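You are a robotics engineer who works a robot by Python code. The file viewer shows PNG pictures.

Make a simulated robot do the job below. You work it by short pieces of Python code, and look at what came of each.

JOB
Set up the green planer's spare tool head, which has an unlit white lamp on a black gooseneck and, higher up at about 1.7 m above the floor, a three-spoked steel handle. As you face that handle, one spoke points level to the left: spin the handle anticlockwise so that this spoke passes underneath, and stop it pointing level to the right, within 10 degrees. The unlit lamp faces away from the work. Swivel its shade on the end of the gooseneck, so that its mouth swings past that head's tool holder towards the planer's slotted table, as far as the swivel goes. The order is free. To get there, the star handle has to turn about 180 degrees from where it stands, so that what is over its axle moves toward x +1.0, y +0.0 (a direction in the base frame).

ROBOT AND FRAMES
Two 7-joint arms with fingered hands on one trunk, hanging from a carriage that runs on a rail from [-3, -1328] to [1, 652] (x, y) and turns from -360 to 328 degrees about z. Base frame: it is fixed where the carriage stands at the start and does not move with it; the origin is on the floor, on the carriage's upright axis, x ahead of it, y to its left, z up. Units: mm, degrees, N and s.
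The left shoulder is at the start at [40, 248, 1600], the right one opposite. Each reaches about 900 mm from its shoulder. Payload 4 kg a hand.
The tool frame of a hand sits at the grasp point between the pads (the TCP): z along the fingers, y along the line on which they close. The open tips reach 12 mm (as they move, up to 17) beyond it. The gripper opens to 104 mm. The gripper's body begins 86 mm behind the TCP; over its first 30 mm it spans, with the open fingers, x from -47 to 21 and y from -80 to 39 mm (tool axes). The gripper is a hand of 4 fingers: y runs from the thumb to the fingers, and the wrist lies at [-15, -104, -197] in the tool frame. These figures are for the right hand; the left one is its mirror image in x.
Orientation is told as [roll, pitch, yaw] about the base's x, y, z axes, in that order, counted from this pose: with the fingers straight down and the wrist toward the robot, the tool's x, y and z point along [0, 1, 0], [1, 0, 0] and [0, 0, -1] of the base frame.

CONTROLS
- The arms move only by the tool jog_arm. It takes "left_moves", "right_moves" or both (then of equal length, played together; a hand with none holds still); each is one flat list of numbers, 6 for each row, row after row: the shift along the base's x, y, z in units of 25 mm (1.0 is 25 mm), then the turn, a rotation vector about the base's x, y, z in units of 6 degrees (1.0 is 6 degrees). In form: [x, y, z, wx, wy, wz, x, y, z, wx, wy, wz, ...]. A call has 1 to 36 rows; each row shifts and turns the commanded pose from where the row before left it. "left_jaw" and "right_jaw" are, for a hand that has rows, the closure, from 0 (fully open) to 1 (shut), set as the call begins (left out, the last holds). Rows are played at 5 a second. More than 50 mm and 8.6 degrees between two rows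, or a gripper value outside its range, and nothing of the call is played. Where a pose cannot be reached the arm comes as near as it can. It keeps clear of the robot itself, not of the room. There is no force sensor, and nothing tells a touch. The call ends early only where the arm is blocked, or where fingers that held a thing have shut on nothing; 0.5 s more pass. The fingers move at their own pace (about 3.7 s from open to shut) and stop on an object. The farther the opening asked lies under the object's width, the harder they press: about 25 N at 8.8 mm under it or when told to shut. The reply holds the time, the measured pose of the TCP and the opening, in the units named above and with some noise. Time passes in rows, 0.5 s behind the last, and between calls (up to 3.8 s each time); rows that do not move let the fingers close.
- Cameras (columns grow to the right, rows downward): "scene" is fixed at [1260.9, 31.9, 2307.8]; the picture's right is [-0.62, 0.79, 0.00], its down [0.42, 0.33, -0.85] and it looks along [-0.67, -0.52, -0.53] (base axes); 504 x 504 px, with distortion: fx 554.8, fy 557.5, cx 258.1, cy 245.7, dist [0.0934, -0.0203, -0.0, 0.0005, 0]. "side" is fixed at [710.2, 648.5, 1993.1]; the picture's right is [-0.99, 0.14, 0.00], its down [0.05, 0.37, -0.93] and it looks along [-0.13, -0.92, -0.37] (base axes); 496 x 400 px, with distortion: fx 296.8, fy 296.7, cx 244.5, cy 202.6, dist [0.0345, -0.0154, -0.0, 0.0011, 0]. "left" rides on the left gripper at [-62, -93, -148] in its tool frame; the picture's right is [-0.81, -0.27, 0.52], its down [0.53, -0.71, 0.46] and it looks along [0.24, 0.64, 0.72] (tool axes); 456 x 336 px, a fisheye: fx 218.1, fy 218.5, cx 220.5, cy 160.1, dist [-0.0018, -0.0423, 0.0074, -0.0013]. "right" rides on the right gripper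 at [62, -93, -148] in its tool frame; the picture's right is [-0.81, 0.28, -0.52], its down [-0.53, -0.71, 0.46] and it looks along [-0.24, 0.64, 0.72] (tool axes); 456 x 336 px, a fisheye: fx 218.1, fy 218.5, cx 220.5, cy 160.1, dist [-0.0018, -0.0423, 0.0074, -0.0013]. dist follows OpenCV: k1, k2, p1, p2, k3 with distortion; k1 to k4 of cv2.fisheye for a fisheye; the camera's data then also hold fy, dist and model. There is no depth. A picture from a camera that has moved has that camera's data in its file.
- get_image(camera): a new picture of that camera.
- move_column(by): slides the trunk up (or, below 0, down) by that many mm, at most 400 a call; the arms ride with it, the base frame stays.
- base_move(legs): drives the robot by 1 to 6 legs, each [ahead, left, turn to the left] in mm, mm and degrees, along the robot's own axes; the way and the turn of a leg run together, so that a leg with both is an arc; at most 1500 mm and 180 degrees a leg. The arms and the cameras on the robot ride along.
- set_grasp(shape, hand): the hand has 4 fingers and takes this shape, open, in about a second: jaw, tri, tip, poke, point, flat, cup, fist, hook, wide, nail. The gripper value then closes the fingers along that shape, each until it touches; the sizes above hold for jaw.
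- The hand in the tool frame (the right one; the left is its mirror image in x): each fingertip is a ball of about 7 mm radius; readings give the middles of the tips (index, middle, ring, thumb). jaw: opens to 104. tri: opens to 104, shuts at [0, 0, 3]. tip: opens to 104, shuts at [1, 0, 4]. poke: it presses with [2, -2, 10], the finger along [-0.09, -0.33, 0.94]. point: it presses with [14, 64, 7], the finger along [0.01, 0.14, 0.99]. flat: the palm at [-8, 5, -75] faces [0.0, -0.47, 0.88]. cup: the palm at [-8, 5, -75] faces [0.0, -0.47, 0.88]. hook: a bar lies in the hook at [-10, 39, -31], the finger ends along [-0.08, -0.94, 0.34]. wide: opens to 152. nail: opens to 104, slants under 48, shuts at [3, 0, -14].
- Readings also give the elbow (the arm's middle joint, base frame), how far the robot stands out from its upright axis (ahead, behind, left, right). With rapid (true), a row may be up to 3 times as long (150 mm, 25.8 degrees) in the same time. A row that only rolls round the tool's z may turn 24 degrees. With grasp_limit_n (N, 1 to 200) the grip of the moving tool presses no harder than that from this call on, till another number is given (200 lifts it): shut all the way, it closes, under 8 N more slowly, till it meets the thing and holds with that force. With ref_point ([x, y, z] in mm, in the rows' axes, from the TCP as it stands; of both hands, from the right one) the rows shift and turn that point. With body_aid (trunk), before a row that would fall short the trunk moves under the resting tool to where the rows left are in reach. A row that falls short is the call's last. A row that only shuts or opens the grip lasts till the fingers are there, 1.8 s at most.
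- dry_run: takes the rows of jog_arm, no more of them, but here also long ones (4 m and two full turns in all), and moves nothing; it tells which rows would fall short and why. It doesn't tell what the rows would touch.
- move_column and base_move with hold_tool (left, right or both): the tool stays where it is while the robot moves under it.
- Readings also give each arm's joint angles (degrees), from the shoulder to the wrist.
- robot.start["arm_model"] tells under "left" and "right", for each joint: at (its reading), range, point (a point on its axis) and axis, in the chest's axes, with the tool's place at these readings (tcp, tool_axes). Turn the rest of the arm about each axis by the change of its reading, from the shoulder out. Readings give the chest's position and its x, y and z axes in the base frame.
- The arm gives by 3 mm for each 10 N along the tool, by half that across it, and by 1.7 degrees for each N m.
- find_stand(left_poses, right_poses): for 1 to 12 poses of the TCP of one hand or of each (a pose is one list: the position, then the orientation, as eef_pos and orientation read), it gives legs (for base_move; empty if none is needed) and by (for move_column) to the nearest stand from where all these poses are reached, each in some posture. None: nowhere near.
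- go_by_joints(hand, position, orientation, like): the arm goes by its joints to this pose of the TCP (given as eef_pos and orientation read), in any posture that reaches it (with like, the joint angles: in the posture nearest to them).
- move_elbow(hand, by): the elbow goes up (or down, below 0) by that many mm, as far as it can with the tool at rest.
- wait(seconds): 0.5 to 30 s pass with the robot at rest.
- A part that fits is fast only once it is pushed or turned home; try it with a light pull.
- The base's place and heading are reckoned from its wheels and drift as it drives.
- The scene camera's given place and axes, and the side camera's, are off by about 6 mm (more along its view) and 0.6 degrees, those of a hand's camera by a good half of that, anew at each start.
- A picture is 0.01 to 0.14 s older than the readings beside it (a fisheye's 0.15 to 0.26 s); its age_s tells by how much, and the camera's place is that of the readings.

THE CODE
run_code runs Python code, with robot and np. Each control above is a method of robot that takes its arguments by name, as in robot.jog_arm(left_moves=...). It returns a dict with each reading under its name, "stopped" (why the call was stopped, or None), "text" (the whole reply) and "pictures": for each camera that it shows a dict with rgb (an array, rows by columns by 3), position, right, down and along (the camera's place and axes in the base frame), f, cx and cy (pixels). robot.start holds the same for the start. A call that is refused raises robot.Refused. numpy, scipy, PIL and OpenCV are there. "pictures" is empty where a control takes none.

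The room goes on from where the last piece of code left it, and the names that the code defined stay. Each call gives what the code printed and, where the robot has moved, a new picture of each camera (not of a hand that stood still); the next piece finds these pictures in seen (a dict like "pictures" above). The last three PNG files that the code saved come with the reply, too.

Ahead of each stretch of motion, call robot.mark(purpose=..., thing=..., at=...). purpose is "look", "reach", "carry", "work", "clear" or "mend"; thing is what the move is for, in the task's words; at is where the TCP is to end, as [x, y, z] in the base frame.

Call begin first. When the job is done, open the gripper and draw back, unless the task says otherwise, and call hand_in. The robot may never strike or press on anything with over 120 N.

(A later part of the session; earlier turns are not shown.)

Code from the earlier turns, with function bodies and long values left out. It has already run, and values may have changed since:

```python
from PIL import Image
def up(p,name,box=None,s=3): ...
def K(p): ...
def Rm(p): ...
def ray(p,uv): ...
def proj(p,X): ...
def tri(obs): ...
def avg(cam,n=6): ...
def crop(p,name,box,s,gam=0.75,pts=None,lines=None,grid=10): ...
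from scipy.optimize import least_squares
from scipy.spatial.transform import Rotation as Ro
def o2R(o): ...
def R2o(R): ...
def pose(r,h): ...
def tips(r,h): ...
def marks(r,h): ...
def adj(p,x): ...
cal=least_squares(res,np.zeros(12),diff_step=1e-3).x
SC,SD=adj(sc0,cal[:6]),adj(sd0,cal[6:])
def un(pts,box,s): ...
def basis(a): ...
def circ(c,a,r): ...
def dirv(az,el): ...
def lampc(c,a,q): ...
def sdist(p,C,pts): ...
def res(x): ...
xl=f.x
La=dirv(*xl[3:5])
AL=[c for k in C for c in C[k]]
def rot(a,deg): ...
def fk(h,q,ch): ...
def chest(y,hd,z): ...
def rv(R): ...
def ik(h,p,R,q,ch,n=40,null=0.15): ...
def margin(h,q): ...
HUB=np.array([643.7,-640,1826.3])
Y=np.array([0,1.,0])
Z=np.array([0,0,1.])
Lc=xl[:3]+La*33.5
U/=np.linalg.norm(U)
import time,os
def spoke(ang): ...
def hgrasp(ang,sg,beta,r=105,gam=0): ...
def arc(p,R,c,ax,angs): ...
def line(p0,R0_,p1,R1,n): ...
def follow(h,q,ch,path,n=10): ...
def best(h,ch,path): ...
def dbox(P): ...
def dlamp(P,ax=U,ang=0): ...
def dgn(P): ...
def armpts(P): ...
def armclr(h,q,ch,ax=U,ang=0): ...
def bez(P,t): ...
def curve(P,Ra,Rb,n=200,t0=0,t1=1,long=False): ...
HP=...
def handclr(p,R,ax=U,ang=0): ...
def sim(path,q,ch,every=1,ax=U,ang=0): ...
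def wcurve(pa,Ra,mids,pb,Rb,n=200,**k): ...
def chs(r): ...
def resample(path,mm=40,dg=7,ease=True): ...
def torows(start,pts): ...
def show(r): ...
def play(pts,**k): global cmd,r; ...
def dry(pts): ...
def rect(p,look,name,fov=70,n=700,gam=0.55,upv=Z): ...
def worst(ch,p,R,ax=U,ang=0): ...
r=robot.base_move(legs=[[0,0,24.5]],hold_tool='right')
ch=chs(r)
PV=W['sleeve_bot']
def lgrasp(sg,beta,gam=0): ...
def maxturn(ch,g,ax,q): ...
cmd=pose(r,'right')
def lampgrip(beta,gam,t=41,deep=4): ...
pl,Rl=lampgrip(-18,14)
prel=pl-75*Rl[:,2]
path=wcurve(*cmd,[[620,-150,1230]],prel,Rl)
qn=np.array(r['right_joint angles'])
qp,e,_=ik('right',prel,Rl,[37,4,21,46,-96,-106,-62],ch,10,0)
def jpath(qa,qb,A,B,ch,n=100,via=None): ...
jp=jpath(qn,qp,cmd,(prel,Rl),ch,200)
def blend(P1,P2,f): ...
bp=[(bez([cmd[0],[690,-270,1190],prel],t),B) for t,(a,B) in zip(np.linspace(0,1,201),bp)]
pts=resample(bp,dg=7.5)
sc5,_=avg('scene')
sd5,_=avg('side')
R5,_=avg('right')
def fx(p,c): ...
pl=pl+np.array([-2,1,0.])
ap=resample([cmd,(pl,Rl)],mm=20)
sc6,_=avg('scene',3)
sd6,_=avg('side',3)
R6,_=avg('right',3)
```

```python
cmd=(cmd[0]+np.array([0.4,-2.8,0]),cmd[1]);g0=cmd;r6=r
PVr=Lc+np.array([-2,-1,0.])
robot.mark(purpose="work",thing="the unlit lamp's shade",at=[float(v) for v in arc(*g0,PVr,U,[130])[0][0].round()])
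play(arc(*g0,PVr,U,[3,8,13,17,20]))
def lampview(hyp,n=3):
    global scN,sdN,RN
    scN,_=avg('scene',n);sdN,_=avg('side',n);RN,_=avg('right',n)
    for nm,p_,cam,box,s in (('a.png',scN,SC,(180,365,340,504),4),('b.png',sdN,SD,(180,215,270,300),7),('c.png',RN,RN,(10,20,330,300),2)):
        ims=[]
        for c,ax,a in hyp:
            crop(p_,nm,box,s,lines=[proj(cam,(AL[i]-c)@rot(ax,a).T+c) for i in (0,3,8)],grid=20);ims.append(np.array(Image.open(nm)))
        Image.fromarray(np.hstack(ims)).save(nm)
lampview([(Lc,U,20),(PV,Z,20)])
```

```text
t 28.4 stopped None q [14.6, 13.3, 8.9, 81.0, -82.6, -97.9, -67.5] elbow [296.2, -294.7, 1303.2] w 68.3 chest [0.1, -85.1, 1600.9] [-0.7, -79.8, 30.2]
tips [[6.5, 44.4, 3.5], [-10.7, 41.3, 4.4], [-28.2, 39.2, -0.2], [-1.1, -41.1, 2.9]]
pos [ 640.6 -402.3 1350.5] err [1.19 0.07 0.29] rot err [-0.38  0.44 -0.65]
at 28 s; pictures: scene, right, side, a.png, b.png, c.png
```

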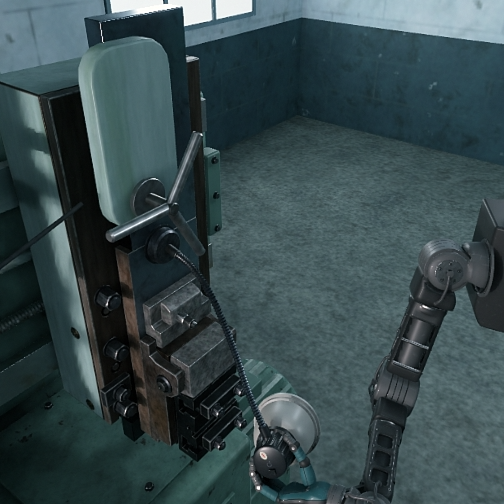

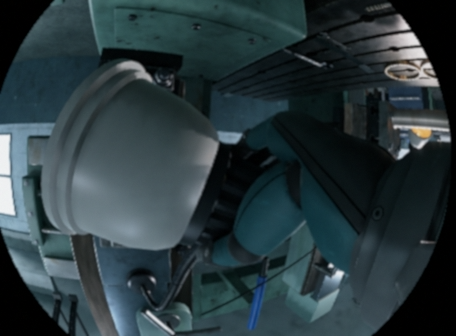

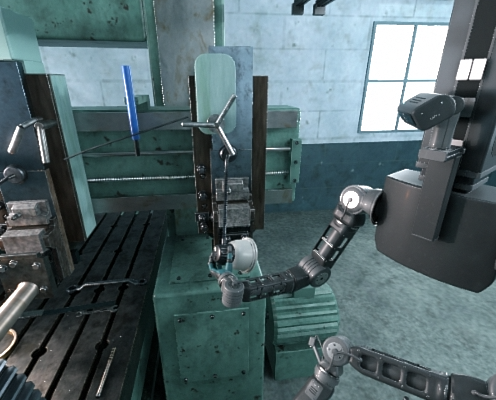

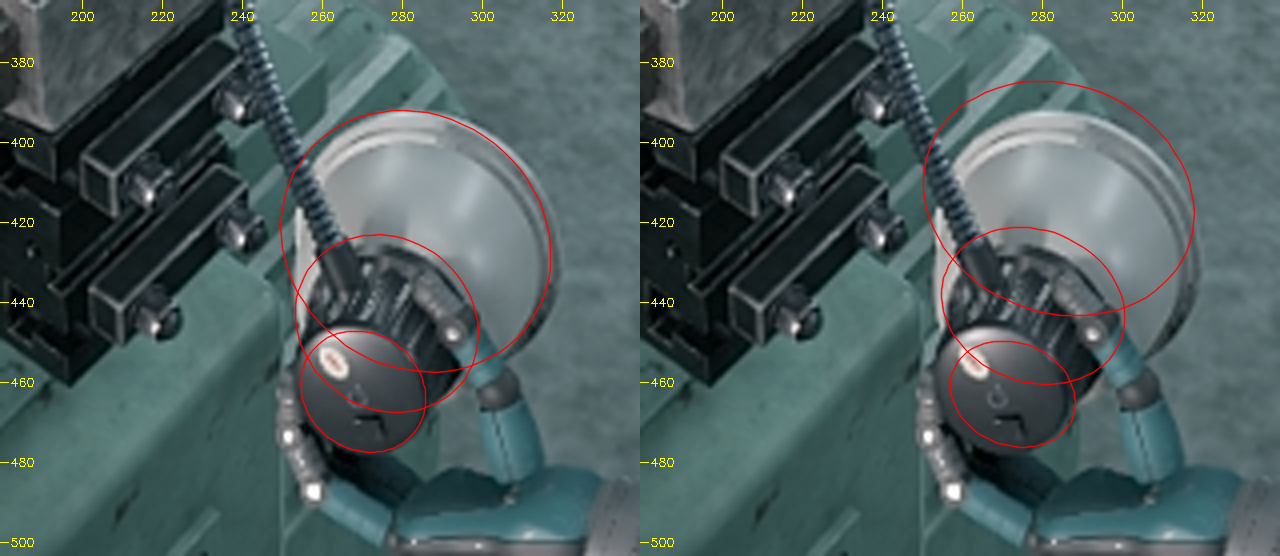

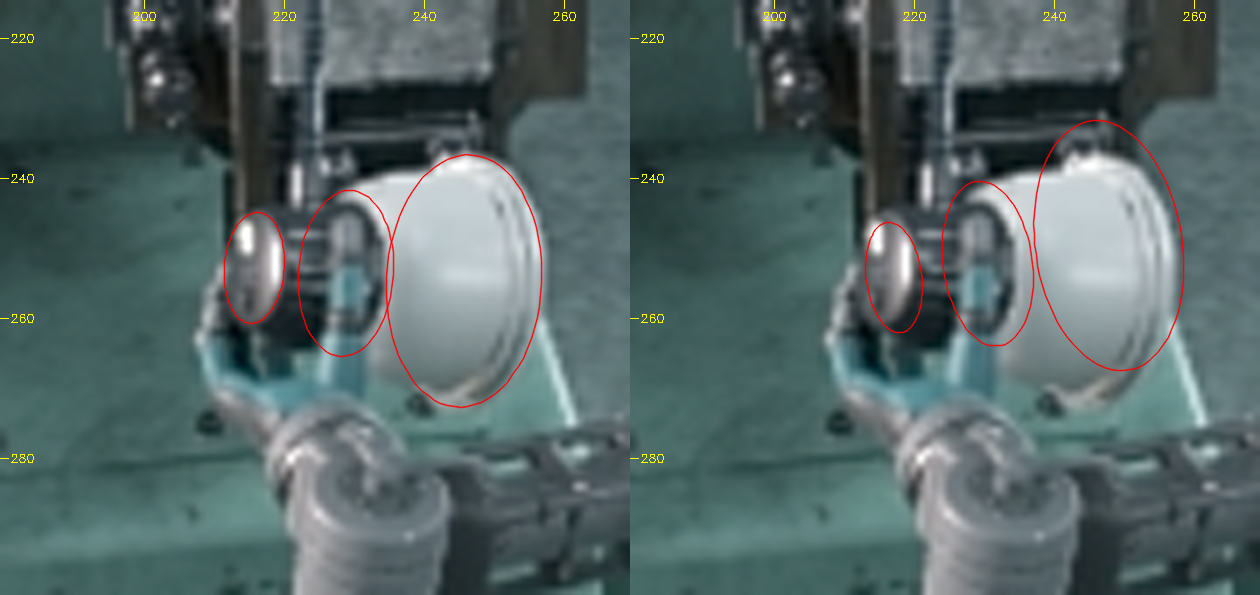

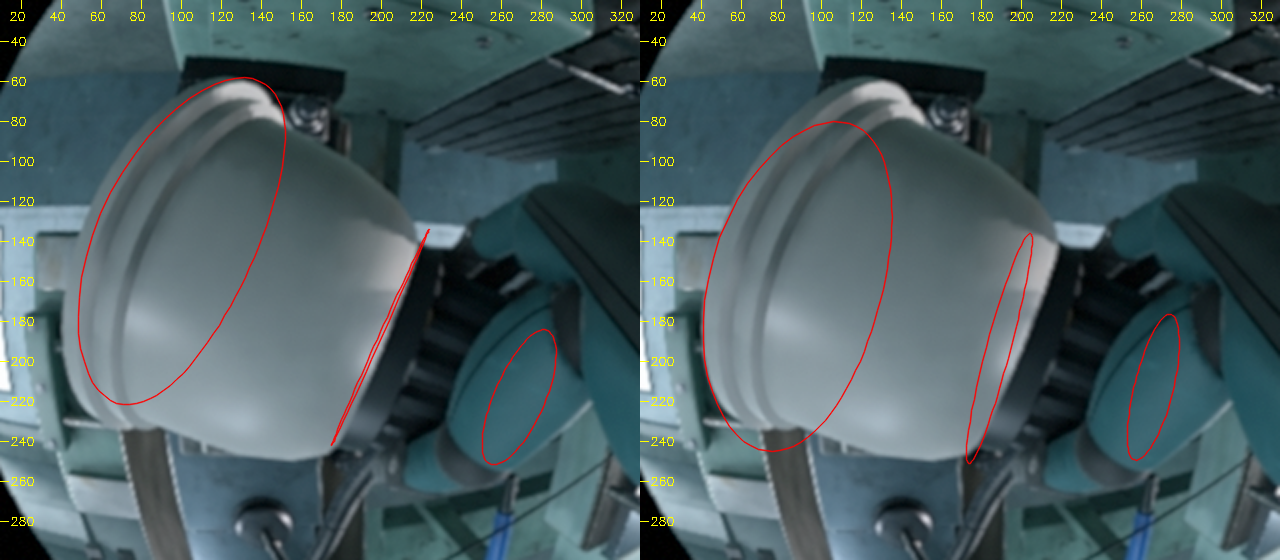

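```python
obsL=[[(SC,un([(296,215),(312,165),(350,130),(415,112),(470,124),(520,160),(555,220),(561,270),(548,315),(515,352)],(180,365),4)),(SD,un([(440,164),(470,156),(510,175),(535,220),(546,280),(535,340),(505,390),(470,409),(440,402)],(180,215),7))]]
def fitaxis(a0):
    def res(x):
        ax=U+np.array([x[0],x[1]*0.82,x[1]*0.56]);c=Lc+La*x[2]+np.cross(U,La)*x[3];r_=[]
        for ob,a in zip(obsL,x[4:]):
            Cc=[(c_-c)@rot(ax,a).T+c for c_ in AL[6:]]
            for p_,pp in ob: r_+=list(sdist(p_,Cc,pp)/0.5)
        return r_+[x[0]/0.04,(x[1]+0.05)/0.05,x[2]/2,x[3]/2]
    f=least_squares(res,[0,0,0,0]+a0);x=f.x;ax=U+np.array([x[0],x[1]*0.82,x[1]*0.56]);ax/=np.linalg.norm(ax)
    print(x,ax,np.std(f.fun));return ax,Lc+La*x[2]+np.cross(U,La)*x[3],x[4:]
U2,C2,an=fitaxis([16])
play(arc(*cmd,PVr,U2,[3,9,15,21,27,33,39,45,51,57,62,65]))
lampview([(C2,U2,81)])
```

```text
[ 0.   -0.07 -0.08  0.09 16.68] [-0.1  -0.61  0.78] 0.6185605344278907
t 31.1 stopped None q [-13.0, 29.8, 0.4, 94.9, -94.0, -74.2, -11.0] elbow [210.9, -436.3, 1320.7] w 66.1 chest [0.1, -84.9, 1600.9] [-0.7, -79.8, 30.2]
tips [[5.1, 43.0, 4.2], [-12.2, 40.6, 4.3], [-28.1, 38.3, 0.2], [-1.1, -41.1, 2.9]]
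pos [ 646.4 -403.2 1350.1] err [-0.62  0.86  0.28] rot err [-0.23  0.37 -1.32]
at 31 s; pictures: scene, right, side, a.png, b.png, c.png
```

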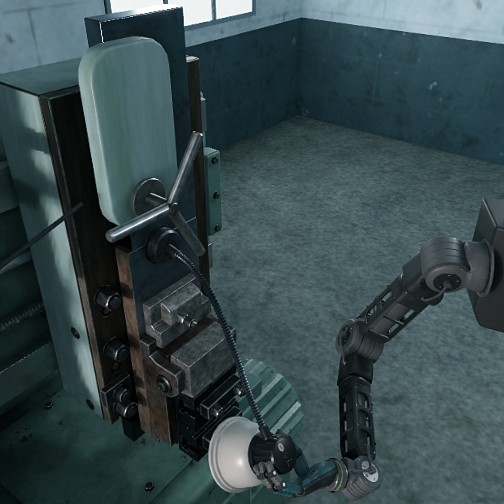

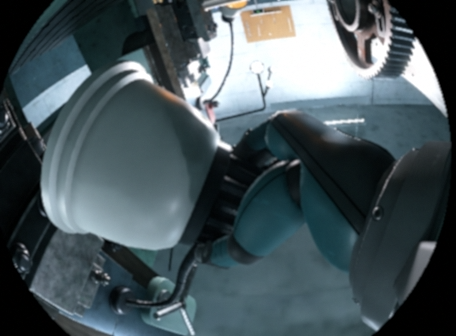

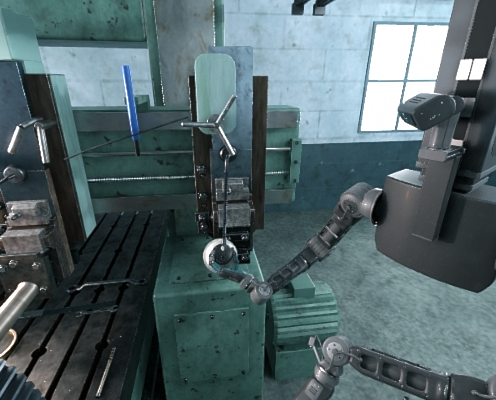

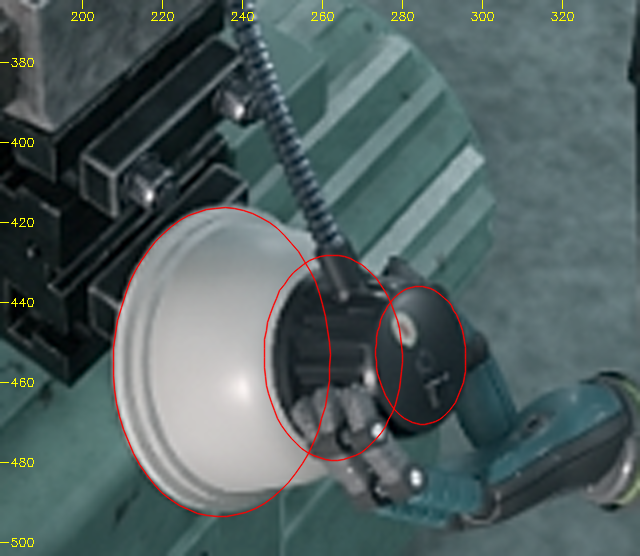

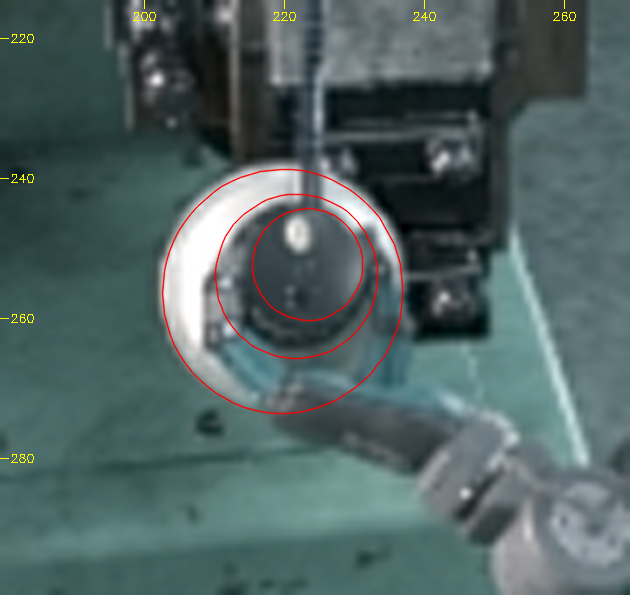

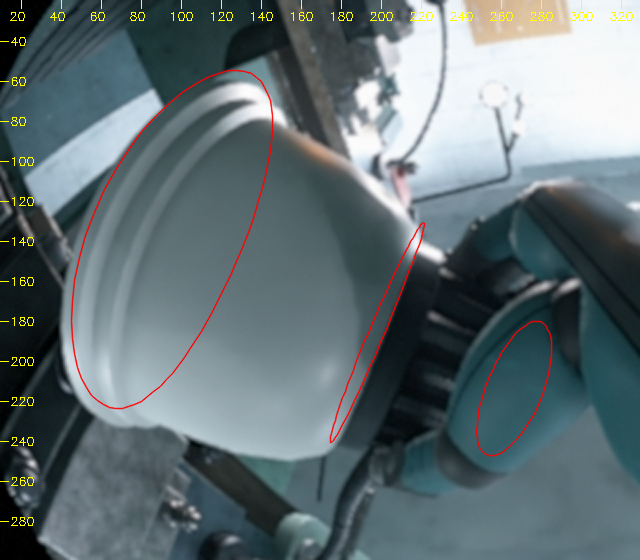

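```python
hand_ang=85
def swivel(steps):
    global hand_ang
    play(arc(*cmd,PVr,U2,steps));hand_ang+=steps[-1]
    lag=-np.degrees(rv(pose(r,'right')[1]@cmd[1].T))@U2;print('hand',hand_ang,'lag',lag);return lag
U2=np.array([-0.1,-0.595,0.797]);U2/=np.linalg.norm(U2)
swivel([3,8,13,18,22,25])
lampview([(C2,U2,hand_ang-4)])
```

```text
t 32.8 stopped None q [-15.7, 39.0, -4.9, 87.2, -107.4, -78.7, 18.0] elbow [227.3, -472.7, 1346.7] w 66.7 chest [-0.1, -85.0, 1600.9] [-0.7, -79.8, 30.2]
tips [[5.3, 43.3, 3.4], [-12.2, 40.6, 4.3], [-28.1, 38.3, 0.2], [-1.6, -43.5, 2.3]]
pos [ 649.4 -400.8 1351.8] err [-0.27  2.03  0.72] rot err [-0.27  0.38 -1.33]
hand 110 lag 1.255222069593059
at 33 s; pictures: scene, right, side, a.png, b.png, c.png
```

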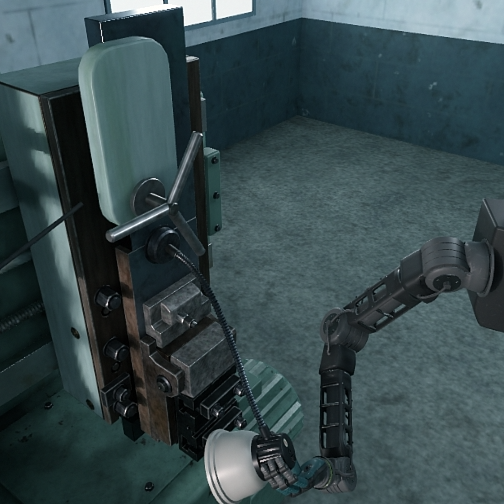

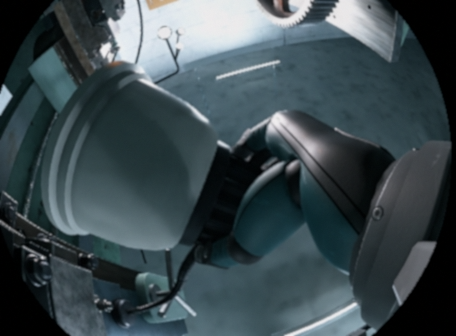

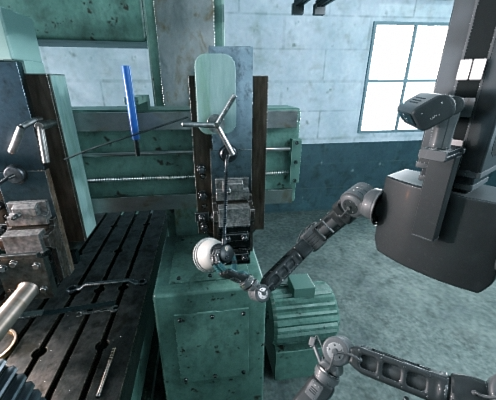

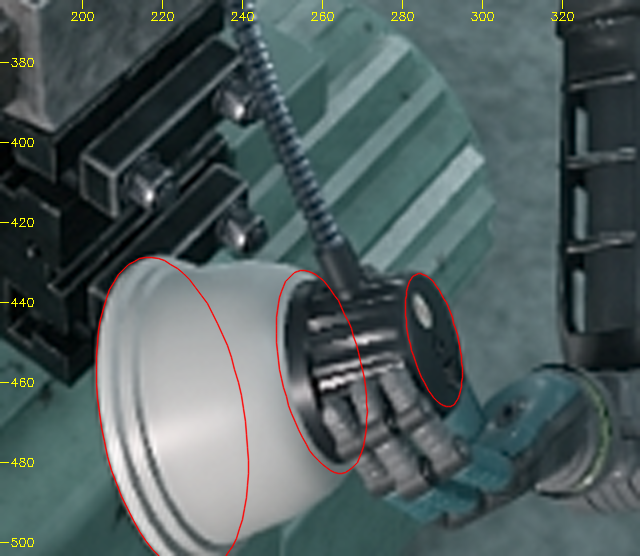

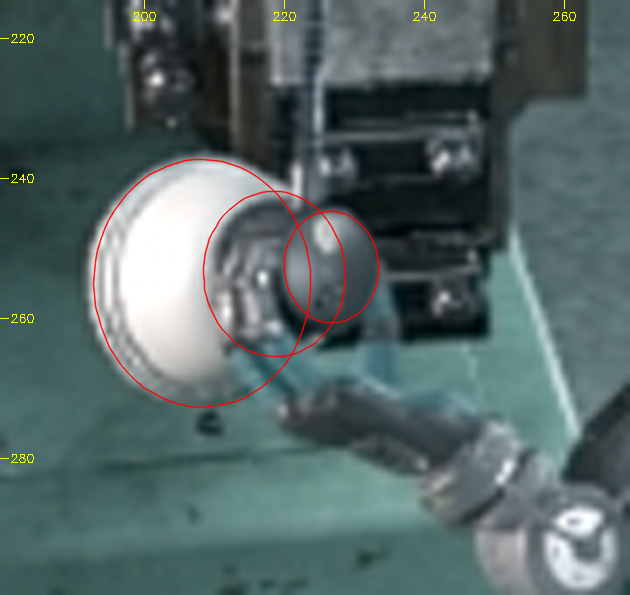

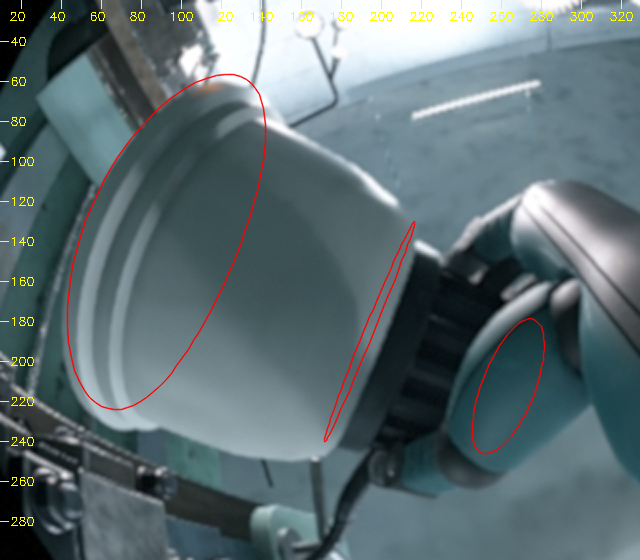

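```python
PVr=PVr+np.array([0.5,1,0.5])
swivel([3,8,13,18,22,25])
lampview([(C2,U2,hand_ang-4)])
print(robot.dry_run(right_moves=torows(cmd,arc(*cmd,PVr,U2,np.arange(5,61,5))))['text'])
```

```text
t 34.3 stopped None q [-10.3, 44.2, -11.9, 73.6, -120.0, -90.2, 42.5] elbow [261.4, -478.5, 1359.9] w 66.8 chest [-0.4, -85.0, 1601.0] [-0.8, -79.8, 30.2]
tips [[6.1, 41.1, 3.8], [-10.9, 42.0, 3.8], [-29.1, 43.1, 0.0], [-9.2, -42.1, 1.3]]
pos [ 649.9 -400.1 1353.2] err [-1.95  0.77  0.39] rot err [ 0.18  1.19 -2.97]
hand 135 lag 3.0948174451463486
right hand would fall short: row 8, 9, 10, 11, 12 (row 8: joint 5, 6 at its end (1 is at the shoulder); short by 1.0 mm and 5.0 degrees; the last pose is in reach with the trunk moved by -150.0 mm; with body_aid the robot looks for a place from which the rows are in reach)
right fingertips at the last pose, as now bent (base frame): [[640.0, -356.0, 1373.0], [624.0, -362.0, 1371.0], [608.0, -367.0, 1365.0], [661.0, -434.0, 1346.0]]
at 34 s; pictures: scene, right, side, a.png, b.png, c.png
```

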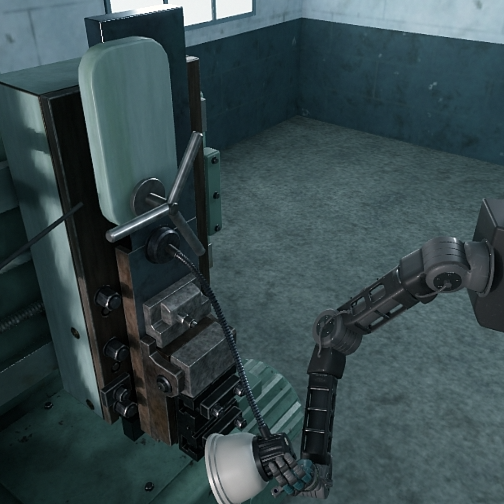

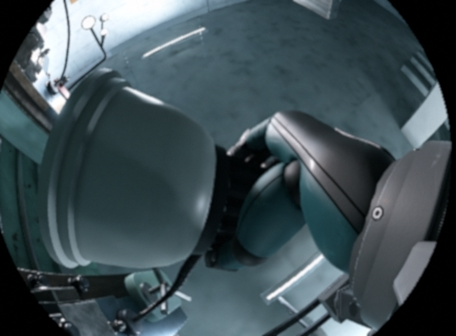

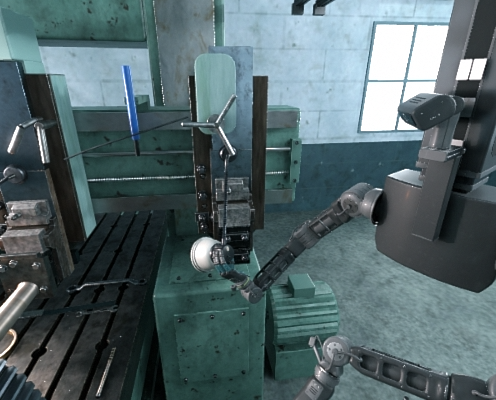

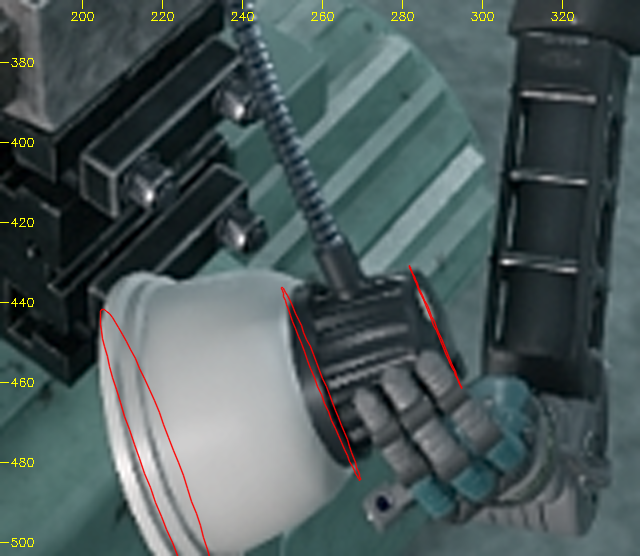

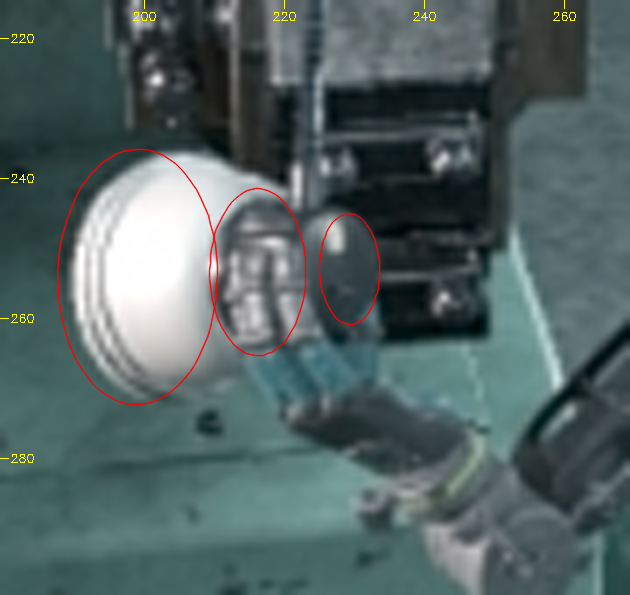

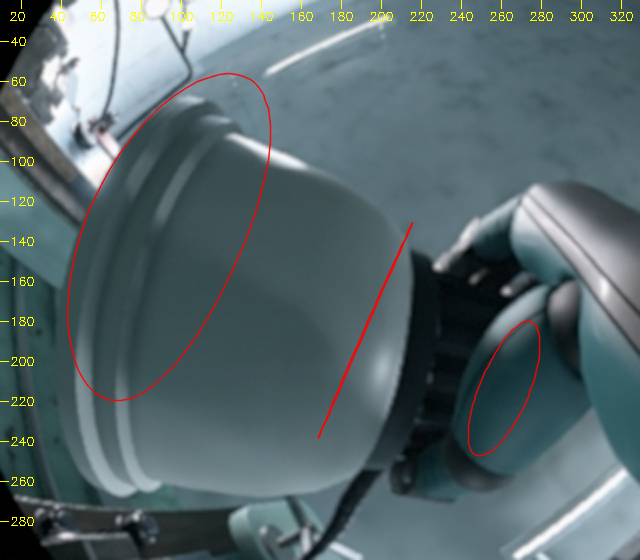

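```python
scStop,sdStop=scN,sdN
obsL.append([(SC,un([(113,360),(130,275),(170,227),(225,207),(125,435),(160,493),(215,514)],(180,365),4)),(SD,un([(161,290),(178,222),(225,178),(285,164),(345,180),(385,222),(180,358),(235,402)],(180,215),7))])
obsL.append([(SC,un([(140,272),(112,285),(100,340),(104,420),(122,490),(150,545)],(180,365),4)),(SD,un([(72,275),(82,212),(115,172),(160,153),(82,338),(115,385),(160,401)],(180,215),7))])
U3,C3,an=fitaxis([16,81,115]);LA=an[-1];print('mouth',rot(U3,LA)@La)
def dlamp(P,ax=None,ang=None):
    Pp=(P-C3)@rot(U3,LA)+C3-xl[:3]; t=Pp@La; r_=np.linalg.norm(Pp-np.outer(t,La),axis=1)
    T=np.linspace(-6,152,60);Rr=np.interp(T,[0,62,66,84,138,140,152],[34,41,48,57,70,76,76])
    return np.hypot(t[:,None]-T,np.maximum(0,r_[:,None]-Rr)).min(1)
print(cmd,dlamp(cmd[0]+HP@cmd[1].T))
pg,Rg=hgrasp(243.3,-1,15,100,12);pg=pg+5*Rg[:,2];pre=pg-70*Rg[:,2];print(pg,pre,Rg,np.degrees(rv(Rg@cmd[1].T)))
def chain(*segs):
    out=list(segs[0])
    for s in segs[1:]: out+=list(s[1:])
    return out
zt=cmd[1][:,2];p1=cmd[0]-45*zt
path=chain([cmd,(p1,cmd[1])],curve([p1,p1-70*zt+[0,30,0],[650,-190,1290],[700,-290,1600],pre-130*Rg[:,2],pre],cmd[1],Rg,t0=0.1,t1=0.9))
pts=resample(path,mm=35);print(len(pts));q=sim(pts,r['right_joint angles'],chs(r),1)
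hp=arc(pg,Rg,HUB,Y,np.linspace(0,183,10));sim(hp,q,chs(r));dry(pts+hp)
```

```text
[ -0.02  -0.08  -0.46  -2.23  16.5   80.78 115.62] [-0.12 -0.62  0.78] 0.6905792104322461
mouth [ 0.6  -0.69 -0.41]
(array([ 651.85, -400.87, 1352.81]), array([[ 0.8 ,  0.55,  0.23],
       [-0.38,  0.77, -0.52],
       [-0.46,  0.33,  0.82]])) [ 18.54  12.26  12.54  21.66  31.97  54.97  58.68  38.14  97.24  80.31 101.63 118.8 ]
[ 599.43 -644.72 1735.47] [ 590.14 -578.59 1756.43] [[ 0.49 -0.86  0.13]
 [-0.2  -0.26 -0.94]
 [ 0.85  0.43 -0.3 ]] [ 73.6  -98.08  30.94]
25
0 [ 648. -392. 1338.] [  -7.   45.  -18.   69. -120.  -94.   45.] mg 21 arm 89 hand -1 elb [ 271. -470. 1361.] wr [ 532. -365. 1149.]
1 [ 640. -372. 1311.] [  -3.   42.  -23.   64. -121.  -97.   45.] mg 18 arm 120 hand 16 elb [ 277. -450. 1349.] wr [ 525. -345. 1122.]
2 [ 637. -341. 1297.] [   1.   39.  -27.   61. -121.  -99.   43.] mg 16 arm 146 hand 36 elb [ 283. -430. 1340.] wr [ 522. -314. 1107.]
3 [ 637. -325. 1297.] [   7.   35.  -29.   54. -123. -105.   47.] mg 10 arm 155 hand 42 elb [ 298. -399. 1332.] wr [ 540. -287. 1100.]
4 [ 639. -311. 1303.] [  12.   31.  -29.   49. -124. -110.   52.] mg 5 arm 160 hand 45 elb [ 312. -370. 1328.] wr [ 559. -262. 1100.]
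5 [ 641. -299. 1313.] [  17.   28.  -28.   45. -126. -114.   56.] mg 1 arm 159 hand 44 elb [ 325. -345. 1328.] wr [ 578. -237. 1108.]
6 [ 643. -290. 1329.] [  20.   26.  -25.   43. -128. -115.   60.] mg 0 arm 153 hand 39 elb [ 334. -326. 1330.] wr [ 598. -215. 1123.]
7 [ 645. -285. 1351.] [  22.   24.  -21.   44. -130. -115.   63.] mg 0 arm 145 hand 29 elb [ 341. -313. 1332.] wr [ 617. -196. 1147.]
err 27.447670582350995
0 [ 599. -645. 1735.] [  44.   47.   23.   86.  -87. -102.   92.] mg 13 arm 84 hand 30 elb [ 427. -408. 1468.] wr [ 656. -428. 1736.]
1 [ 571. -645. 1757.] [ 43.  42.  30.  94. -95. -88.  69.] mg 27 arm 95 hand 19 elb [ 427. -386. 1448.] wr [ 624. -428. 1738.]
2 [ 551. -645. 1786.] [ 42.  41.  32. 100. -95. -77.  45.] mg 38 arm 109 hand 36 elb [ 425. -383. 1444.] wr [ 594. -428. 1750.]
3 [ 543. -645. 1821.] [ 44.  41.  33. 103. -89. -68.  21.] mg 41 arm 123 hand 30 elb [ 430. -384. 1452.] wr [ 571. -428. 1772.]
4 [ 547. -645. 1856.] [ 49.  43.  31. 103. -80. -62.  -6.] mg 41 arm 131 hand 28 elb [ 439. -384. 1471.] wr [ 557. -428. 1801.]
5 [ 564. -645. 1888.] [ 55.  45.  27. 100. -69. -60. -32.] mg 44 arm 137 hand 28 elb [ 449. -386. 1498.] wr [ 553. -428. 1832.]
6 [ 590. -645. 1912.] [ 62.  47.  21.  95. -60. -63. -54.] mg 49 arm 139 hand 28 elb [ 457. -390. 1528.] wr [ 561. -428. 1863.]
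7 [ 623. -645. 1925.] [ 70.  49.  14.  88. -53. -68. -74.] mg 47 arm 141 hand 28 elb [ 462. -393. 1559.] wr [ 579. -428. 1890.]
8 [ 659. -645. 1926.] [ 78.  50.   7.  79. -49. -73. -90.] mg 42 arm 146 hand 28 elb [ 465. -391. 1587.] wr [ 605. -428. 1908.]
9 [ 693. -645. 1915.] [  84.   50.    1.   69.  -47.  -78. -105.] mg 37 arm 153 hand 28 elb [ 467. -387. 1610.] wr [ 636. -428. 1917.]
err 7.076626900838612e-07
every row is in reach
right fingertips at the last pose, as now bent (base frame): [[724.0, -658.0, 1891.0], [734.0, -655.0, 1904.0], [744.0, -648.0, 1917.0], [661.0, -631.0, 1943.0]]
at 34 s; pictures: scene, side
```

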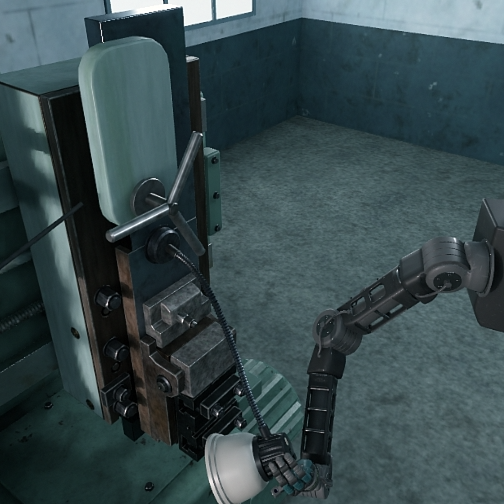

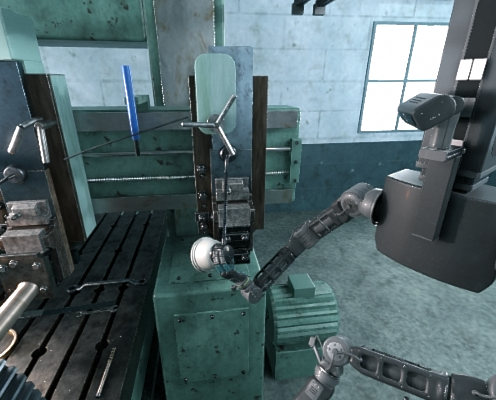

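```python
FT=np.array([[6.5,59,3],[-10.5,59,4],[-27.6,58.4,0],[0,-60,2]])
for dx in (-0.4,-0.2,0,0.2):
    for dy in (-0.15,0,0.15):
        d=cmd[1]@np.array([dx,dy,-1]);print(dx,dy,np.min([dlamp(cmd[0]+d*s+FT@cmd[1].T) for s in range(0,60,4)],0))
pg,Rg=hgrasp(243.3,-1,22,100,10);pg=pg+5*Rg[:,2];pre=pg-70*Rg[:,2];print(pg,pre)
ch=chs(r);qn=np.array(r['right_joint angles'])
d=cmd[1]@np.array([-0.25,0,-1]);d/=np.linalg.norm(d);p1=cmd[0]+40*d
q1,e,_=ik('right',p1,cmd[1],qn,ch,10,0);q2,e,_=ik('right',pre,Rg,[44,35,30,90,-100,-90,90],ch,10,0);print(q1,q2,e)
jp=jpath(q1,q2,(p1,cmd[1]),(pre,Rg),ch,200)
for mids in ([p1+70*d,[620,-220,1330],[640,-300,1620],pre-130*Rg[:,2]],):
    path=[cmd]+[(bez([p1]+mids+[pre],t),jp[int(200*np.clip((t-0.05)/0.9,0,1)**1.3)][1]) for t in np.linspace(0,1,201)]
    pts=resample(path,mm=38);print(len(pts));q=sim(pts,qn,ch,1)
hp=arc(pg,Rg,HUB,Y,np.linspace(0,183,10));sim(hp,q,ch);dry(pts+hp)
```

```text
-0.4 -0.15 [14.34  9.85  7.01 12.54]
-0.4 0 [16.99 12.95  8.7  12.54]
-0.4 0.15 [18.42 14.92  9.89 12.54]
-0.2 -0.15 [15.34 11.03  6.69 12.54]
-0.2 0 [17.55 13.71  8.75 12.54]
-0.2 0.15 [18.57 15.29 10.15 12.54]
0 -0.15 [16.19 12.01  7.33 12.54]
0 0 [17.99 14.25  9.34 12.54]
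0 0.15 [18.63 15.48 10.61 12.38]
0.2 -0.15 [16.9  12.81  8.45 12.54]
0.2 0 [18.35 14.77  9.99 12.1 ]
0.2 0.15 [18.63 15.65 10.79 11.04]
[ 600.03 -644.57 1735.36] [ 582.42 -580.65 1757.82]
[  -7.49   40.88  -15.81   68.76 -123.97  -94.06   45.01] [ 51.51  31.57  25.19  98.61 -98.15 -91.54  81.81] 2.605408646159178e-13
24
0 [ 644. -390. 1340.] [  -8.   45.  -17.   70. -120.  -94.   45.] mg 21 arm 92 hand -1 elb [ 268. -472. 1362.] wr [ 529. -363. 1150.]
1 [ 629. -365. 1316.] [  -6.   42.  -22.   68. -121.  -97.   43.] mg 18 arm 127 hand 20 elb [ 268. -457. 1350.] wr [ 513. -338. 1126.]
2 [ 623. -344. 1313.] [  -2.   39.  -23.   67. -122. -100.   43.] mg 15 arm 140 hand 32 elb [ 272. -436. 1339.] wr [ 516. -304. 1121.]
3 [ 620. -327. 1322.] [   1.   35.  -23.   67. -123. -102.   44.] mg 13 arm 141 hand 34 elb [ 276. -418. 1330.] wr [ 525. -271. 1128.]
4 [ 619. -315. 1340.] [   3.   33.  -21.   69. -124. -103.   45.] mg 12 arm 136 hand 26 elb [ 279. -402. 1324.] wr [ 537. -242. 1145.]
5 [ 618. -306. 1364.] [   4.   31.  -18.   72. -125. -103.   46.] mg 12 arm 127 hand 14 elb [ 280. -391. 1320.] wr [ 548. -217. 1171.]
6 [ 617. -302. 1394.] [   5.   29.  -15.   76. -126. -103.   47.] mg 12 arm 116 hand 16 elb [ 282. -382. 1317.] wr [ 561. -197. 1205.]
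7 [ 616. -303. 1426.] [   6.   27.  -11.   81. -127. -102.   49.] mg 13 arm 107 hand 28 elb [ 284. -373. 1315.] wr [ 573. -182. 1243.]
8 [ 615. -308. 1460.] [   8.   26.   -8.   85. -127. -101.   50.] mg 14 arm 102 hand 38 elb [ 288. -364. 1314.] wr [ 583. -172. 1285.]
9 [ 613. -315. 1493.] [   9.   25.   -5.   89. -126. -100.   51.] mg 15 arm 103 hand 48 elb [ 294. -356. 1314.] wr [ 591. -167. 1326.]
10 [ 610. -325. 1524.] [  11.   24.   -2.   93. -126.  -98.   53.] mg 17 arm 109 hand 67 elb [ 301. -348. 1316.] wr [ 598. -166. 1368.]
11 [ 608. -337. 1555.] [  14.   23.    0.   96. -125.  -97.   54.] mg 18 arm 119 hand 91 elb [ 310. -340. 1318.] wr [ 604. -168. 1409.]
12 [ 604. -351. 1586.] [  16.   23.    3.   99. -124.  -95.   56.] mg 20 arm 129 hand 112 elb [ 321. -333. 1323.] wr [ 608. -173. 1451.]
13 [ 601. -367. 1614.] [  19.   22.    5.  102. -122.  -94.   57.] mg 21 arm 136 hand 118 elb [ 333. -324. 1329.] wr [ 611. -180. 1492.]
14 [ 597. -384. 1642.] [  23.   22.    8.  103. -121.  -92.   59.] mg 23 arm 142 hand 119 elb [ 347. -316. 1337.] wr [ 613. -190. 1532.]
15 [ 593. -403. 1668.] [  27.   22.   10.  105. -119.  -91.   60.] mg 24 arm 145 hand 119 elb [ 363. -308. 1348.] wr [ 614. -202. 1571.]
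16 [ 589. -422. 1691.] [  31.   22.   13.  105. -117.  -90.   62.] mg 25 arm 148 hand 119 elb [ 378. -300. 1360.] wr [ 614. -216. 1609.]
17 [ 585. -443. 1712.] [  35.   22.   15.  105. -115.  -89.   65.] mg 26 arm 150 hand 119 elb [ 394. -292. 1375.] wr [ 614. -232. 1645.]
18 [ 581. -466. 1730.] [  40.   22.   17.  105. -114.  -88.   67.] mg 27 arm 152 hand 116 elb [ 409. -284. 1392.] wr [ 612. -250. 1679.]
19 [ 578. -488. 1745.] [  45.   22.   20.  104. -112.  -87.   71.] mg 28 arm 154 hand 111 elb [ 424. -278. 1410.] wr [ 610. -270. 1709.]
20 [ 576. -513. 1756.] [  49.   22.   22.  103. -110.  -87.   74.] mg 28 arm 156 hand 103 elb [ 436. -273. 1429.] wr [ 608. -293. 1737.]
21 [ 576. -536. 1762.] [  53.   22.   25.  101. -109.  -87.   79.] mg 28 arm 159 hand 95 elb [ 447. -268. 1448.] wr [ 607. -315. 1758.]
22 [ 579. -563. 1762.] [  56.   23.   28.  100. -107.  -85.   82.] mg 30 arm 159 hand 82 elb [ 453. -271. 1460.] wr [ 608. -341. 1769.]
23 [ 582. -581. 1758.] [  56.   24.   30.   99. -106.  -84.   83.] mg 31 arm 154 hand 70 elb [ 453. -277. 1460.] wr [ 612. -359. 1765.]
err 3.221962258130612e-10
0 [ 600. -645. 1735.] [  54.   29.   36.   93. -101.  -80.   89.] mg 35 arm 94 hand 24 elb [ 452. -308. 1460.] wr [ 629. -423. 1742.]
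1 [ 571. -645. 1756.] [  52.   30.   36.   98. -100.  -75.   65.] mg 40 arm 106 hand 24 elb [ 447. -316. 1453.] wr [ 601. -423. 1753.]
2 [ 551. -645. 1786.] [ 52.  32.  35. 102. -97. -69.  40.] mg 42 arm 126 hand 29 elb [ 449. -326. 1458.] wr [ 578. -423. 1772.]
3 [ 543. -645. 1820.] [ 55.  34.  33. 102. -92. -64.  15.] mg 42 arm 136 hand 24 elb [ 455. -333. 1474.] wr [ 563. -423. 1798.]
4 [ 547. -645. 1856.] [ 60.  36.  30. 100. -85. -61.  -9.] mg 44 arm 141 hand 22 elb [ 463. -339. 1499.] wr [ 559. -423. 1828.]
5 [ 563. -645. 1887.] [ 66.  38.  25.  95. -78. -61. -32.] mg 49 arm 153 hand 22 elb [ 470. -343. 1527.] wr [ 564. -423. 1857.]
6 [ 590. -645. 1912.] [ 72.  40.  21.  89. -73. -62. -53.] mg 53 arm 160 hand 22 elb [ 475. -347. 1555.] wr [ 580. -423. 1883.]
7 [ 623. -645. 1925.] [ 78.  41.  16.  81. -69. -65. -71.] mg 50 arm 163 hand 22 elb [ 477. -349. 1580.] wr [ 604. -423. 1901.]
8 [ 658. -645. 1926.] [ 83.  42.  12.  72. -67. -68. -87.] mg 47 arm 168 hand 22 elb [ 477. -351. 1602.] wr [ 632. -423. 1911.]
9 [ 692. -645. 1915.] [  87.   43.    8.   63.  -65.  -72. -101.] mg 43 arm 171 hand 22 elb [ 477. -351. 1618.] wr [ 662. -423. 1909.]
err 4.02524880039105e-11
every row is in reach
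right fingertips at the last pose, as now bent (base frame): [[721.0, -662.0, 1892.0], [731.0, -660.0, 1905.0], [743.0, -654.0, 1919.0], [662.0, -627.0, 1942.0]]
at 34 s; pictures: scene, side
```

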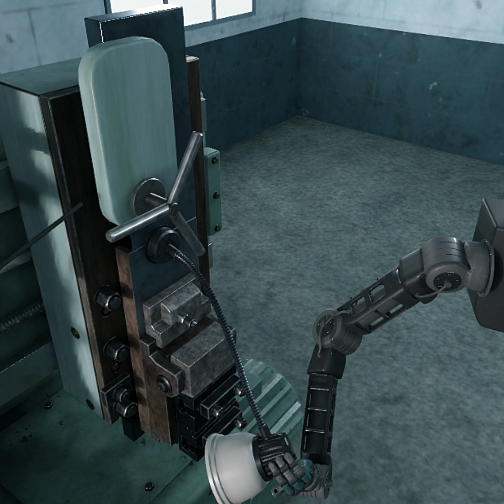

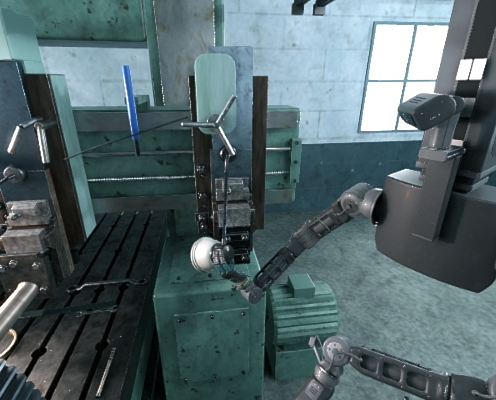

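```python
p0_=cmd[0]+cmd[1]@np.array([0,1,0.]);d=cmd[1]@np.array([-0.1,0.1,-1]);d/=np.linalg.norm(d);p1=p0_+35*d
mids=[p1+70*d+[0,25,0],[620,-160,1340],[640,-300,1620],pre-130*Rg[:,2]]
path=[(bez([p1]+mids+[pre],t),jp[int(200*np.clip((t-0.05)/0.9,0,1)**1.3)][1]) for t in np.linspace(0,1,201)]
pts=[(p0_+12*d,cmd[1]),(p1,cmd[1])]+resample(path,mm=38)
Q,E,_=follow('right',qn,ch,pts);hc=[round(handclr(*x)) for x in pts];print(E,hc,[round(margin('right',x)) for x in Q])
txt=robot.dry_run(right_moves=torows(cmd,pts+hp))['text'];print(txt)
if txt.startswith('every') and min(hc[4:])>28:
    robot.mark(purpose="clear",thing="the unlit lamp's shade",at=[float(v) for v in pts[4][0].round()])
    play([cmd],right_jaw=0.0)
    if r['right_fingertips'][3][1]<-56:
        play(pts[:5])
        if not r['stopped']:
            robot.mark(purpose="reach",thing="three-spoked steel handle",at=[float(v) for v in pg.round()])
            play(pts[5:],right_jaw=0.5)
r7=r;lampview([(C3,U3,LA)])
```

```text
4.0535651014005946e-10 [1, 9, 17, 27, 32, 30, 28, 31, 39, 49, 58, 70, 87, 109, 128, 130, 128, 126, 124, 122, 118, 112, 104, 95, 82, 70] [21, 19, 18, 16, 14, 12, 12, 12, 12, 13, 14, 15, 17, 18, 20, 21, 23, 24, 25, 26, 27, 28, 28, 29, 30, 31]
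every row is in reach
right fingertips at the last pose, as now bent (base frame): [[721.0, -662.0, 1892.0], [732.0, -660.0, 1906.0], [743.0, -653.0, 1919.0], [662.0, -626.0, 1942.0]]
at 34 s; pictures: scene, side, a.png, b.png, c.png
```

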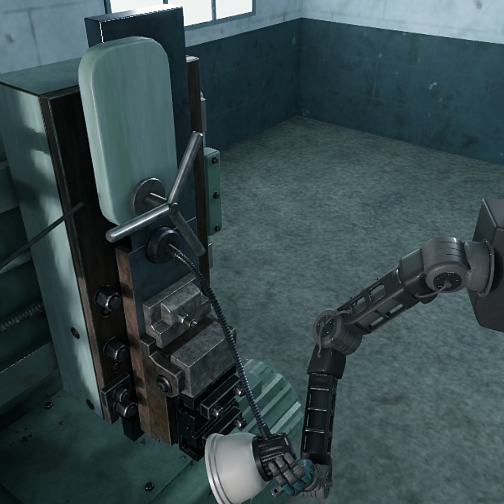

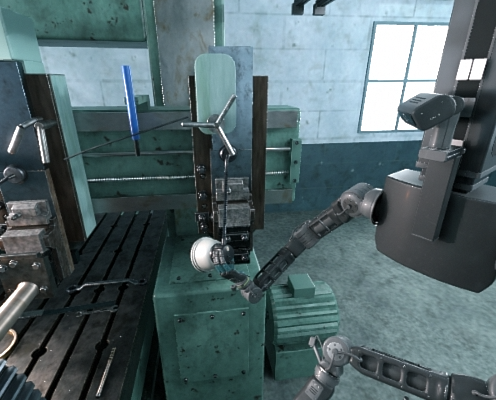

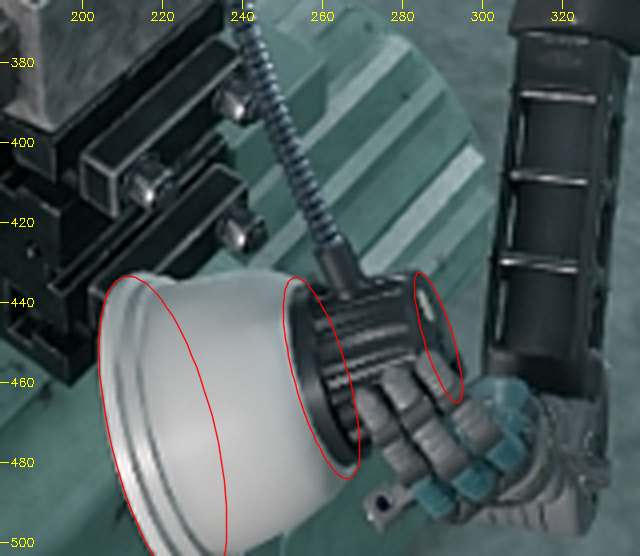

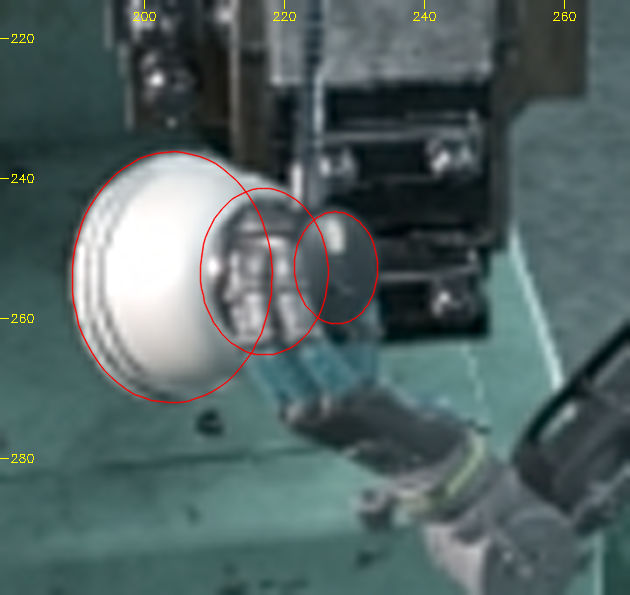

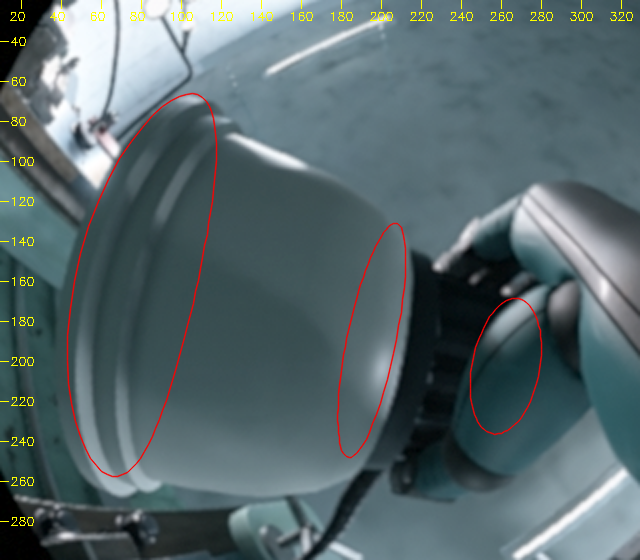

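```python
robot.mark(purpose="clear",thing="the unlit lamp's shade",at=[float(v) for v in pts[4][0].round()])
play([cmd],right_jaw=0.0)
if r['right_fingertips'][3][1]<-56:
    play(pts[:5])
    if not r['stopped']:
        robot.mark(purpose="reach",thing="three-spoked steel handle",at=[float(v) for v in pg.round()])
        play(pts[5:],right_jaw=0.5)
r7=r;sc7,_=avg('scene');sd7,_=avg('side');R7,_=avg('right')
def lampl(cam,a=None): return [proj(cam,(AL[i]-C3)@rot(U3,LA if a is None else a).T+C3) for i in (0,8)]
def spl(cam,a,hub=None): 
    hub=HUB if hub is None else hub
    return [proj(cam,np.linspace(hub,hub+144*spoke(a+k),8)) for k in (0,120,240)]
def side_by(name,*fs):
    I=[np.array(Image.open(f)) for f in fs];h=max(i.shape[0] for i in I)
    for f in fs: os.remove(f)
    Image.fromarray(np.hstack([np.pad(i,((0,h-i.shape[0]),(0,0),(0,0))) for i in I])).save(name)
crop(sc7,'t1.png',(190,410,310,504),6,lines=lampl(SC));crop(sd7,'t2.png',(180,225,245,280),10,lines=lampl(SD));side_by('a.png','t1.png','t2.png')
crop(sc7,'t1.png',(140,180,270,290),6,pts=proj(SC,marks(r,'right')));crop(sd7,'t2.png',(200,110,260,180),10,pts=proj(SD,marks(r,'right')));side_by('b.png','t1.png','t2.png')
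crop(R7,'c.png',(40,20,380,336),3,lines=spl(R7,3.3),pts=proj(R7,tips(r,'right')),grid=20)
Image.open('a.png').copy().save('a.png')
```

```text
t 35.8 stopped None q [-9.1, 44.5, -13.0, 71.4, -121.5, -91.5, 45.9] elbow [265.8, -474.5, 1361.8] w 97.3 chest [0.0, -84.8, 1600.9] [-0.7, -79.8, 30.2]
tips [[5.4, 55.0, 4.0], [-10.6, 58.8, 3.6], [-27.9, 60.4, 1.2], [-0.9, -58.5, 2.2]]
pos [ 650.9 -398.9 1352.7] err [-0.95  1.97 -0.11] rot err [ 0.03 -0.01 -0.03]
t 37.6 stopped None q [2.4, 31.8, -20.1, 64.2, -127.4, -98.9, 44.0] elbow [276.7, -400.0, 1318.3] w 95.9 chest [0.0, -84.9, 1600.9] [-0.7, -79.8, 30.2]
tips [[5.4, 55.0, 4.0], [-11.7, 59.1, 3.3], [-27.9, 60.4, 1.2], [0.0, -59.5, 1.7]]
pos [ 630.2 -306.8 1319.7] err [-1.68  4.66 -0.81] rot err [-0.03 -0.18 -0.02]
t 42.4 stopped None q [49.1, 36.9, 21.8, 98.7, -93.2, -97.2, 80.8] elbow [443.1, -350.1, 1454.6] w 51.5 chest [0.5, -84.6, 1601.1] [-0.7, -79.8, 30.2]
tips [[5.5, 32.0, 3.7], [-11.1, 32.1, 4.5], [-28.7, 33.1, 0.0], [-0.2, -33.0, 3.4]]
pos [ 582.4 -578.3 1758.5] err [-0.02  2.35  0.68] rot err [0.12 0.03 0.01]
at 42 s; pictures: scene, right, side, b.png, c.png, a.png
```

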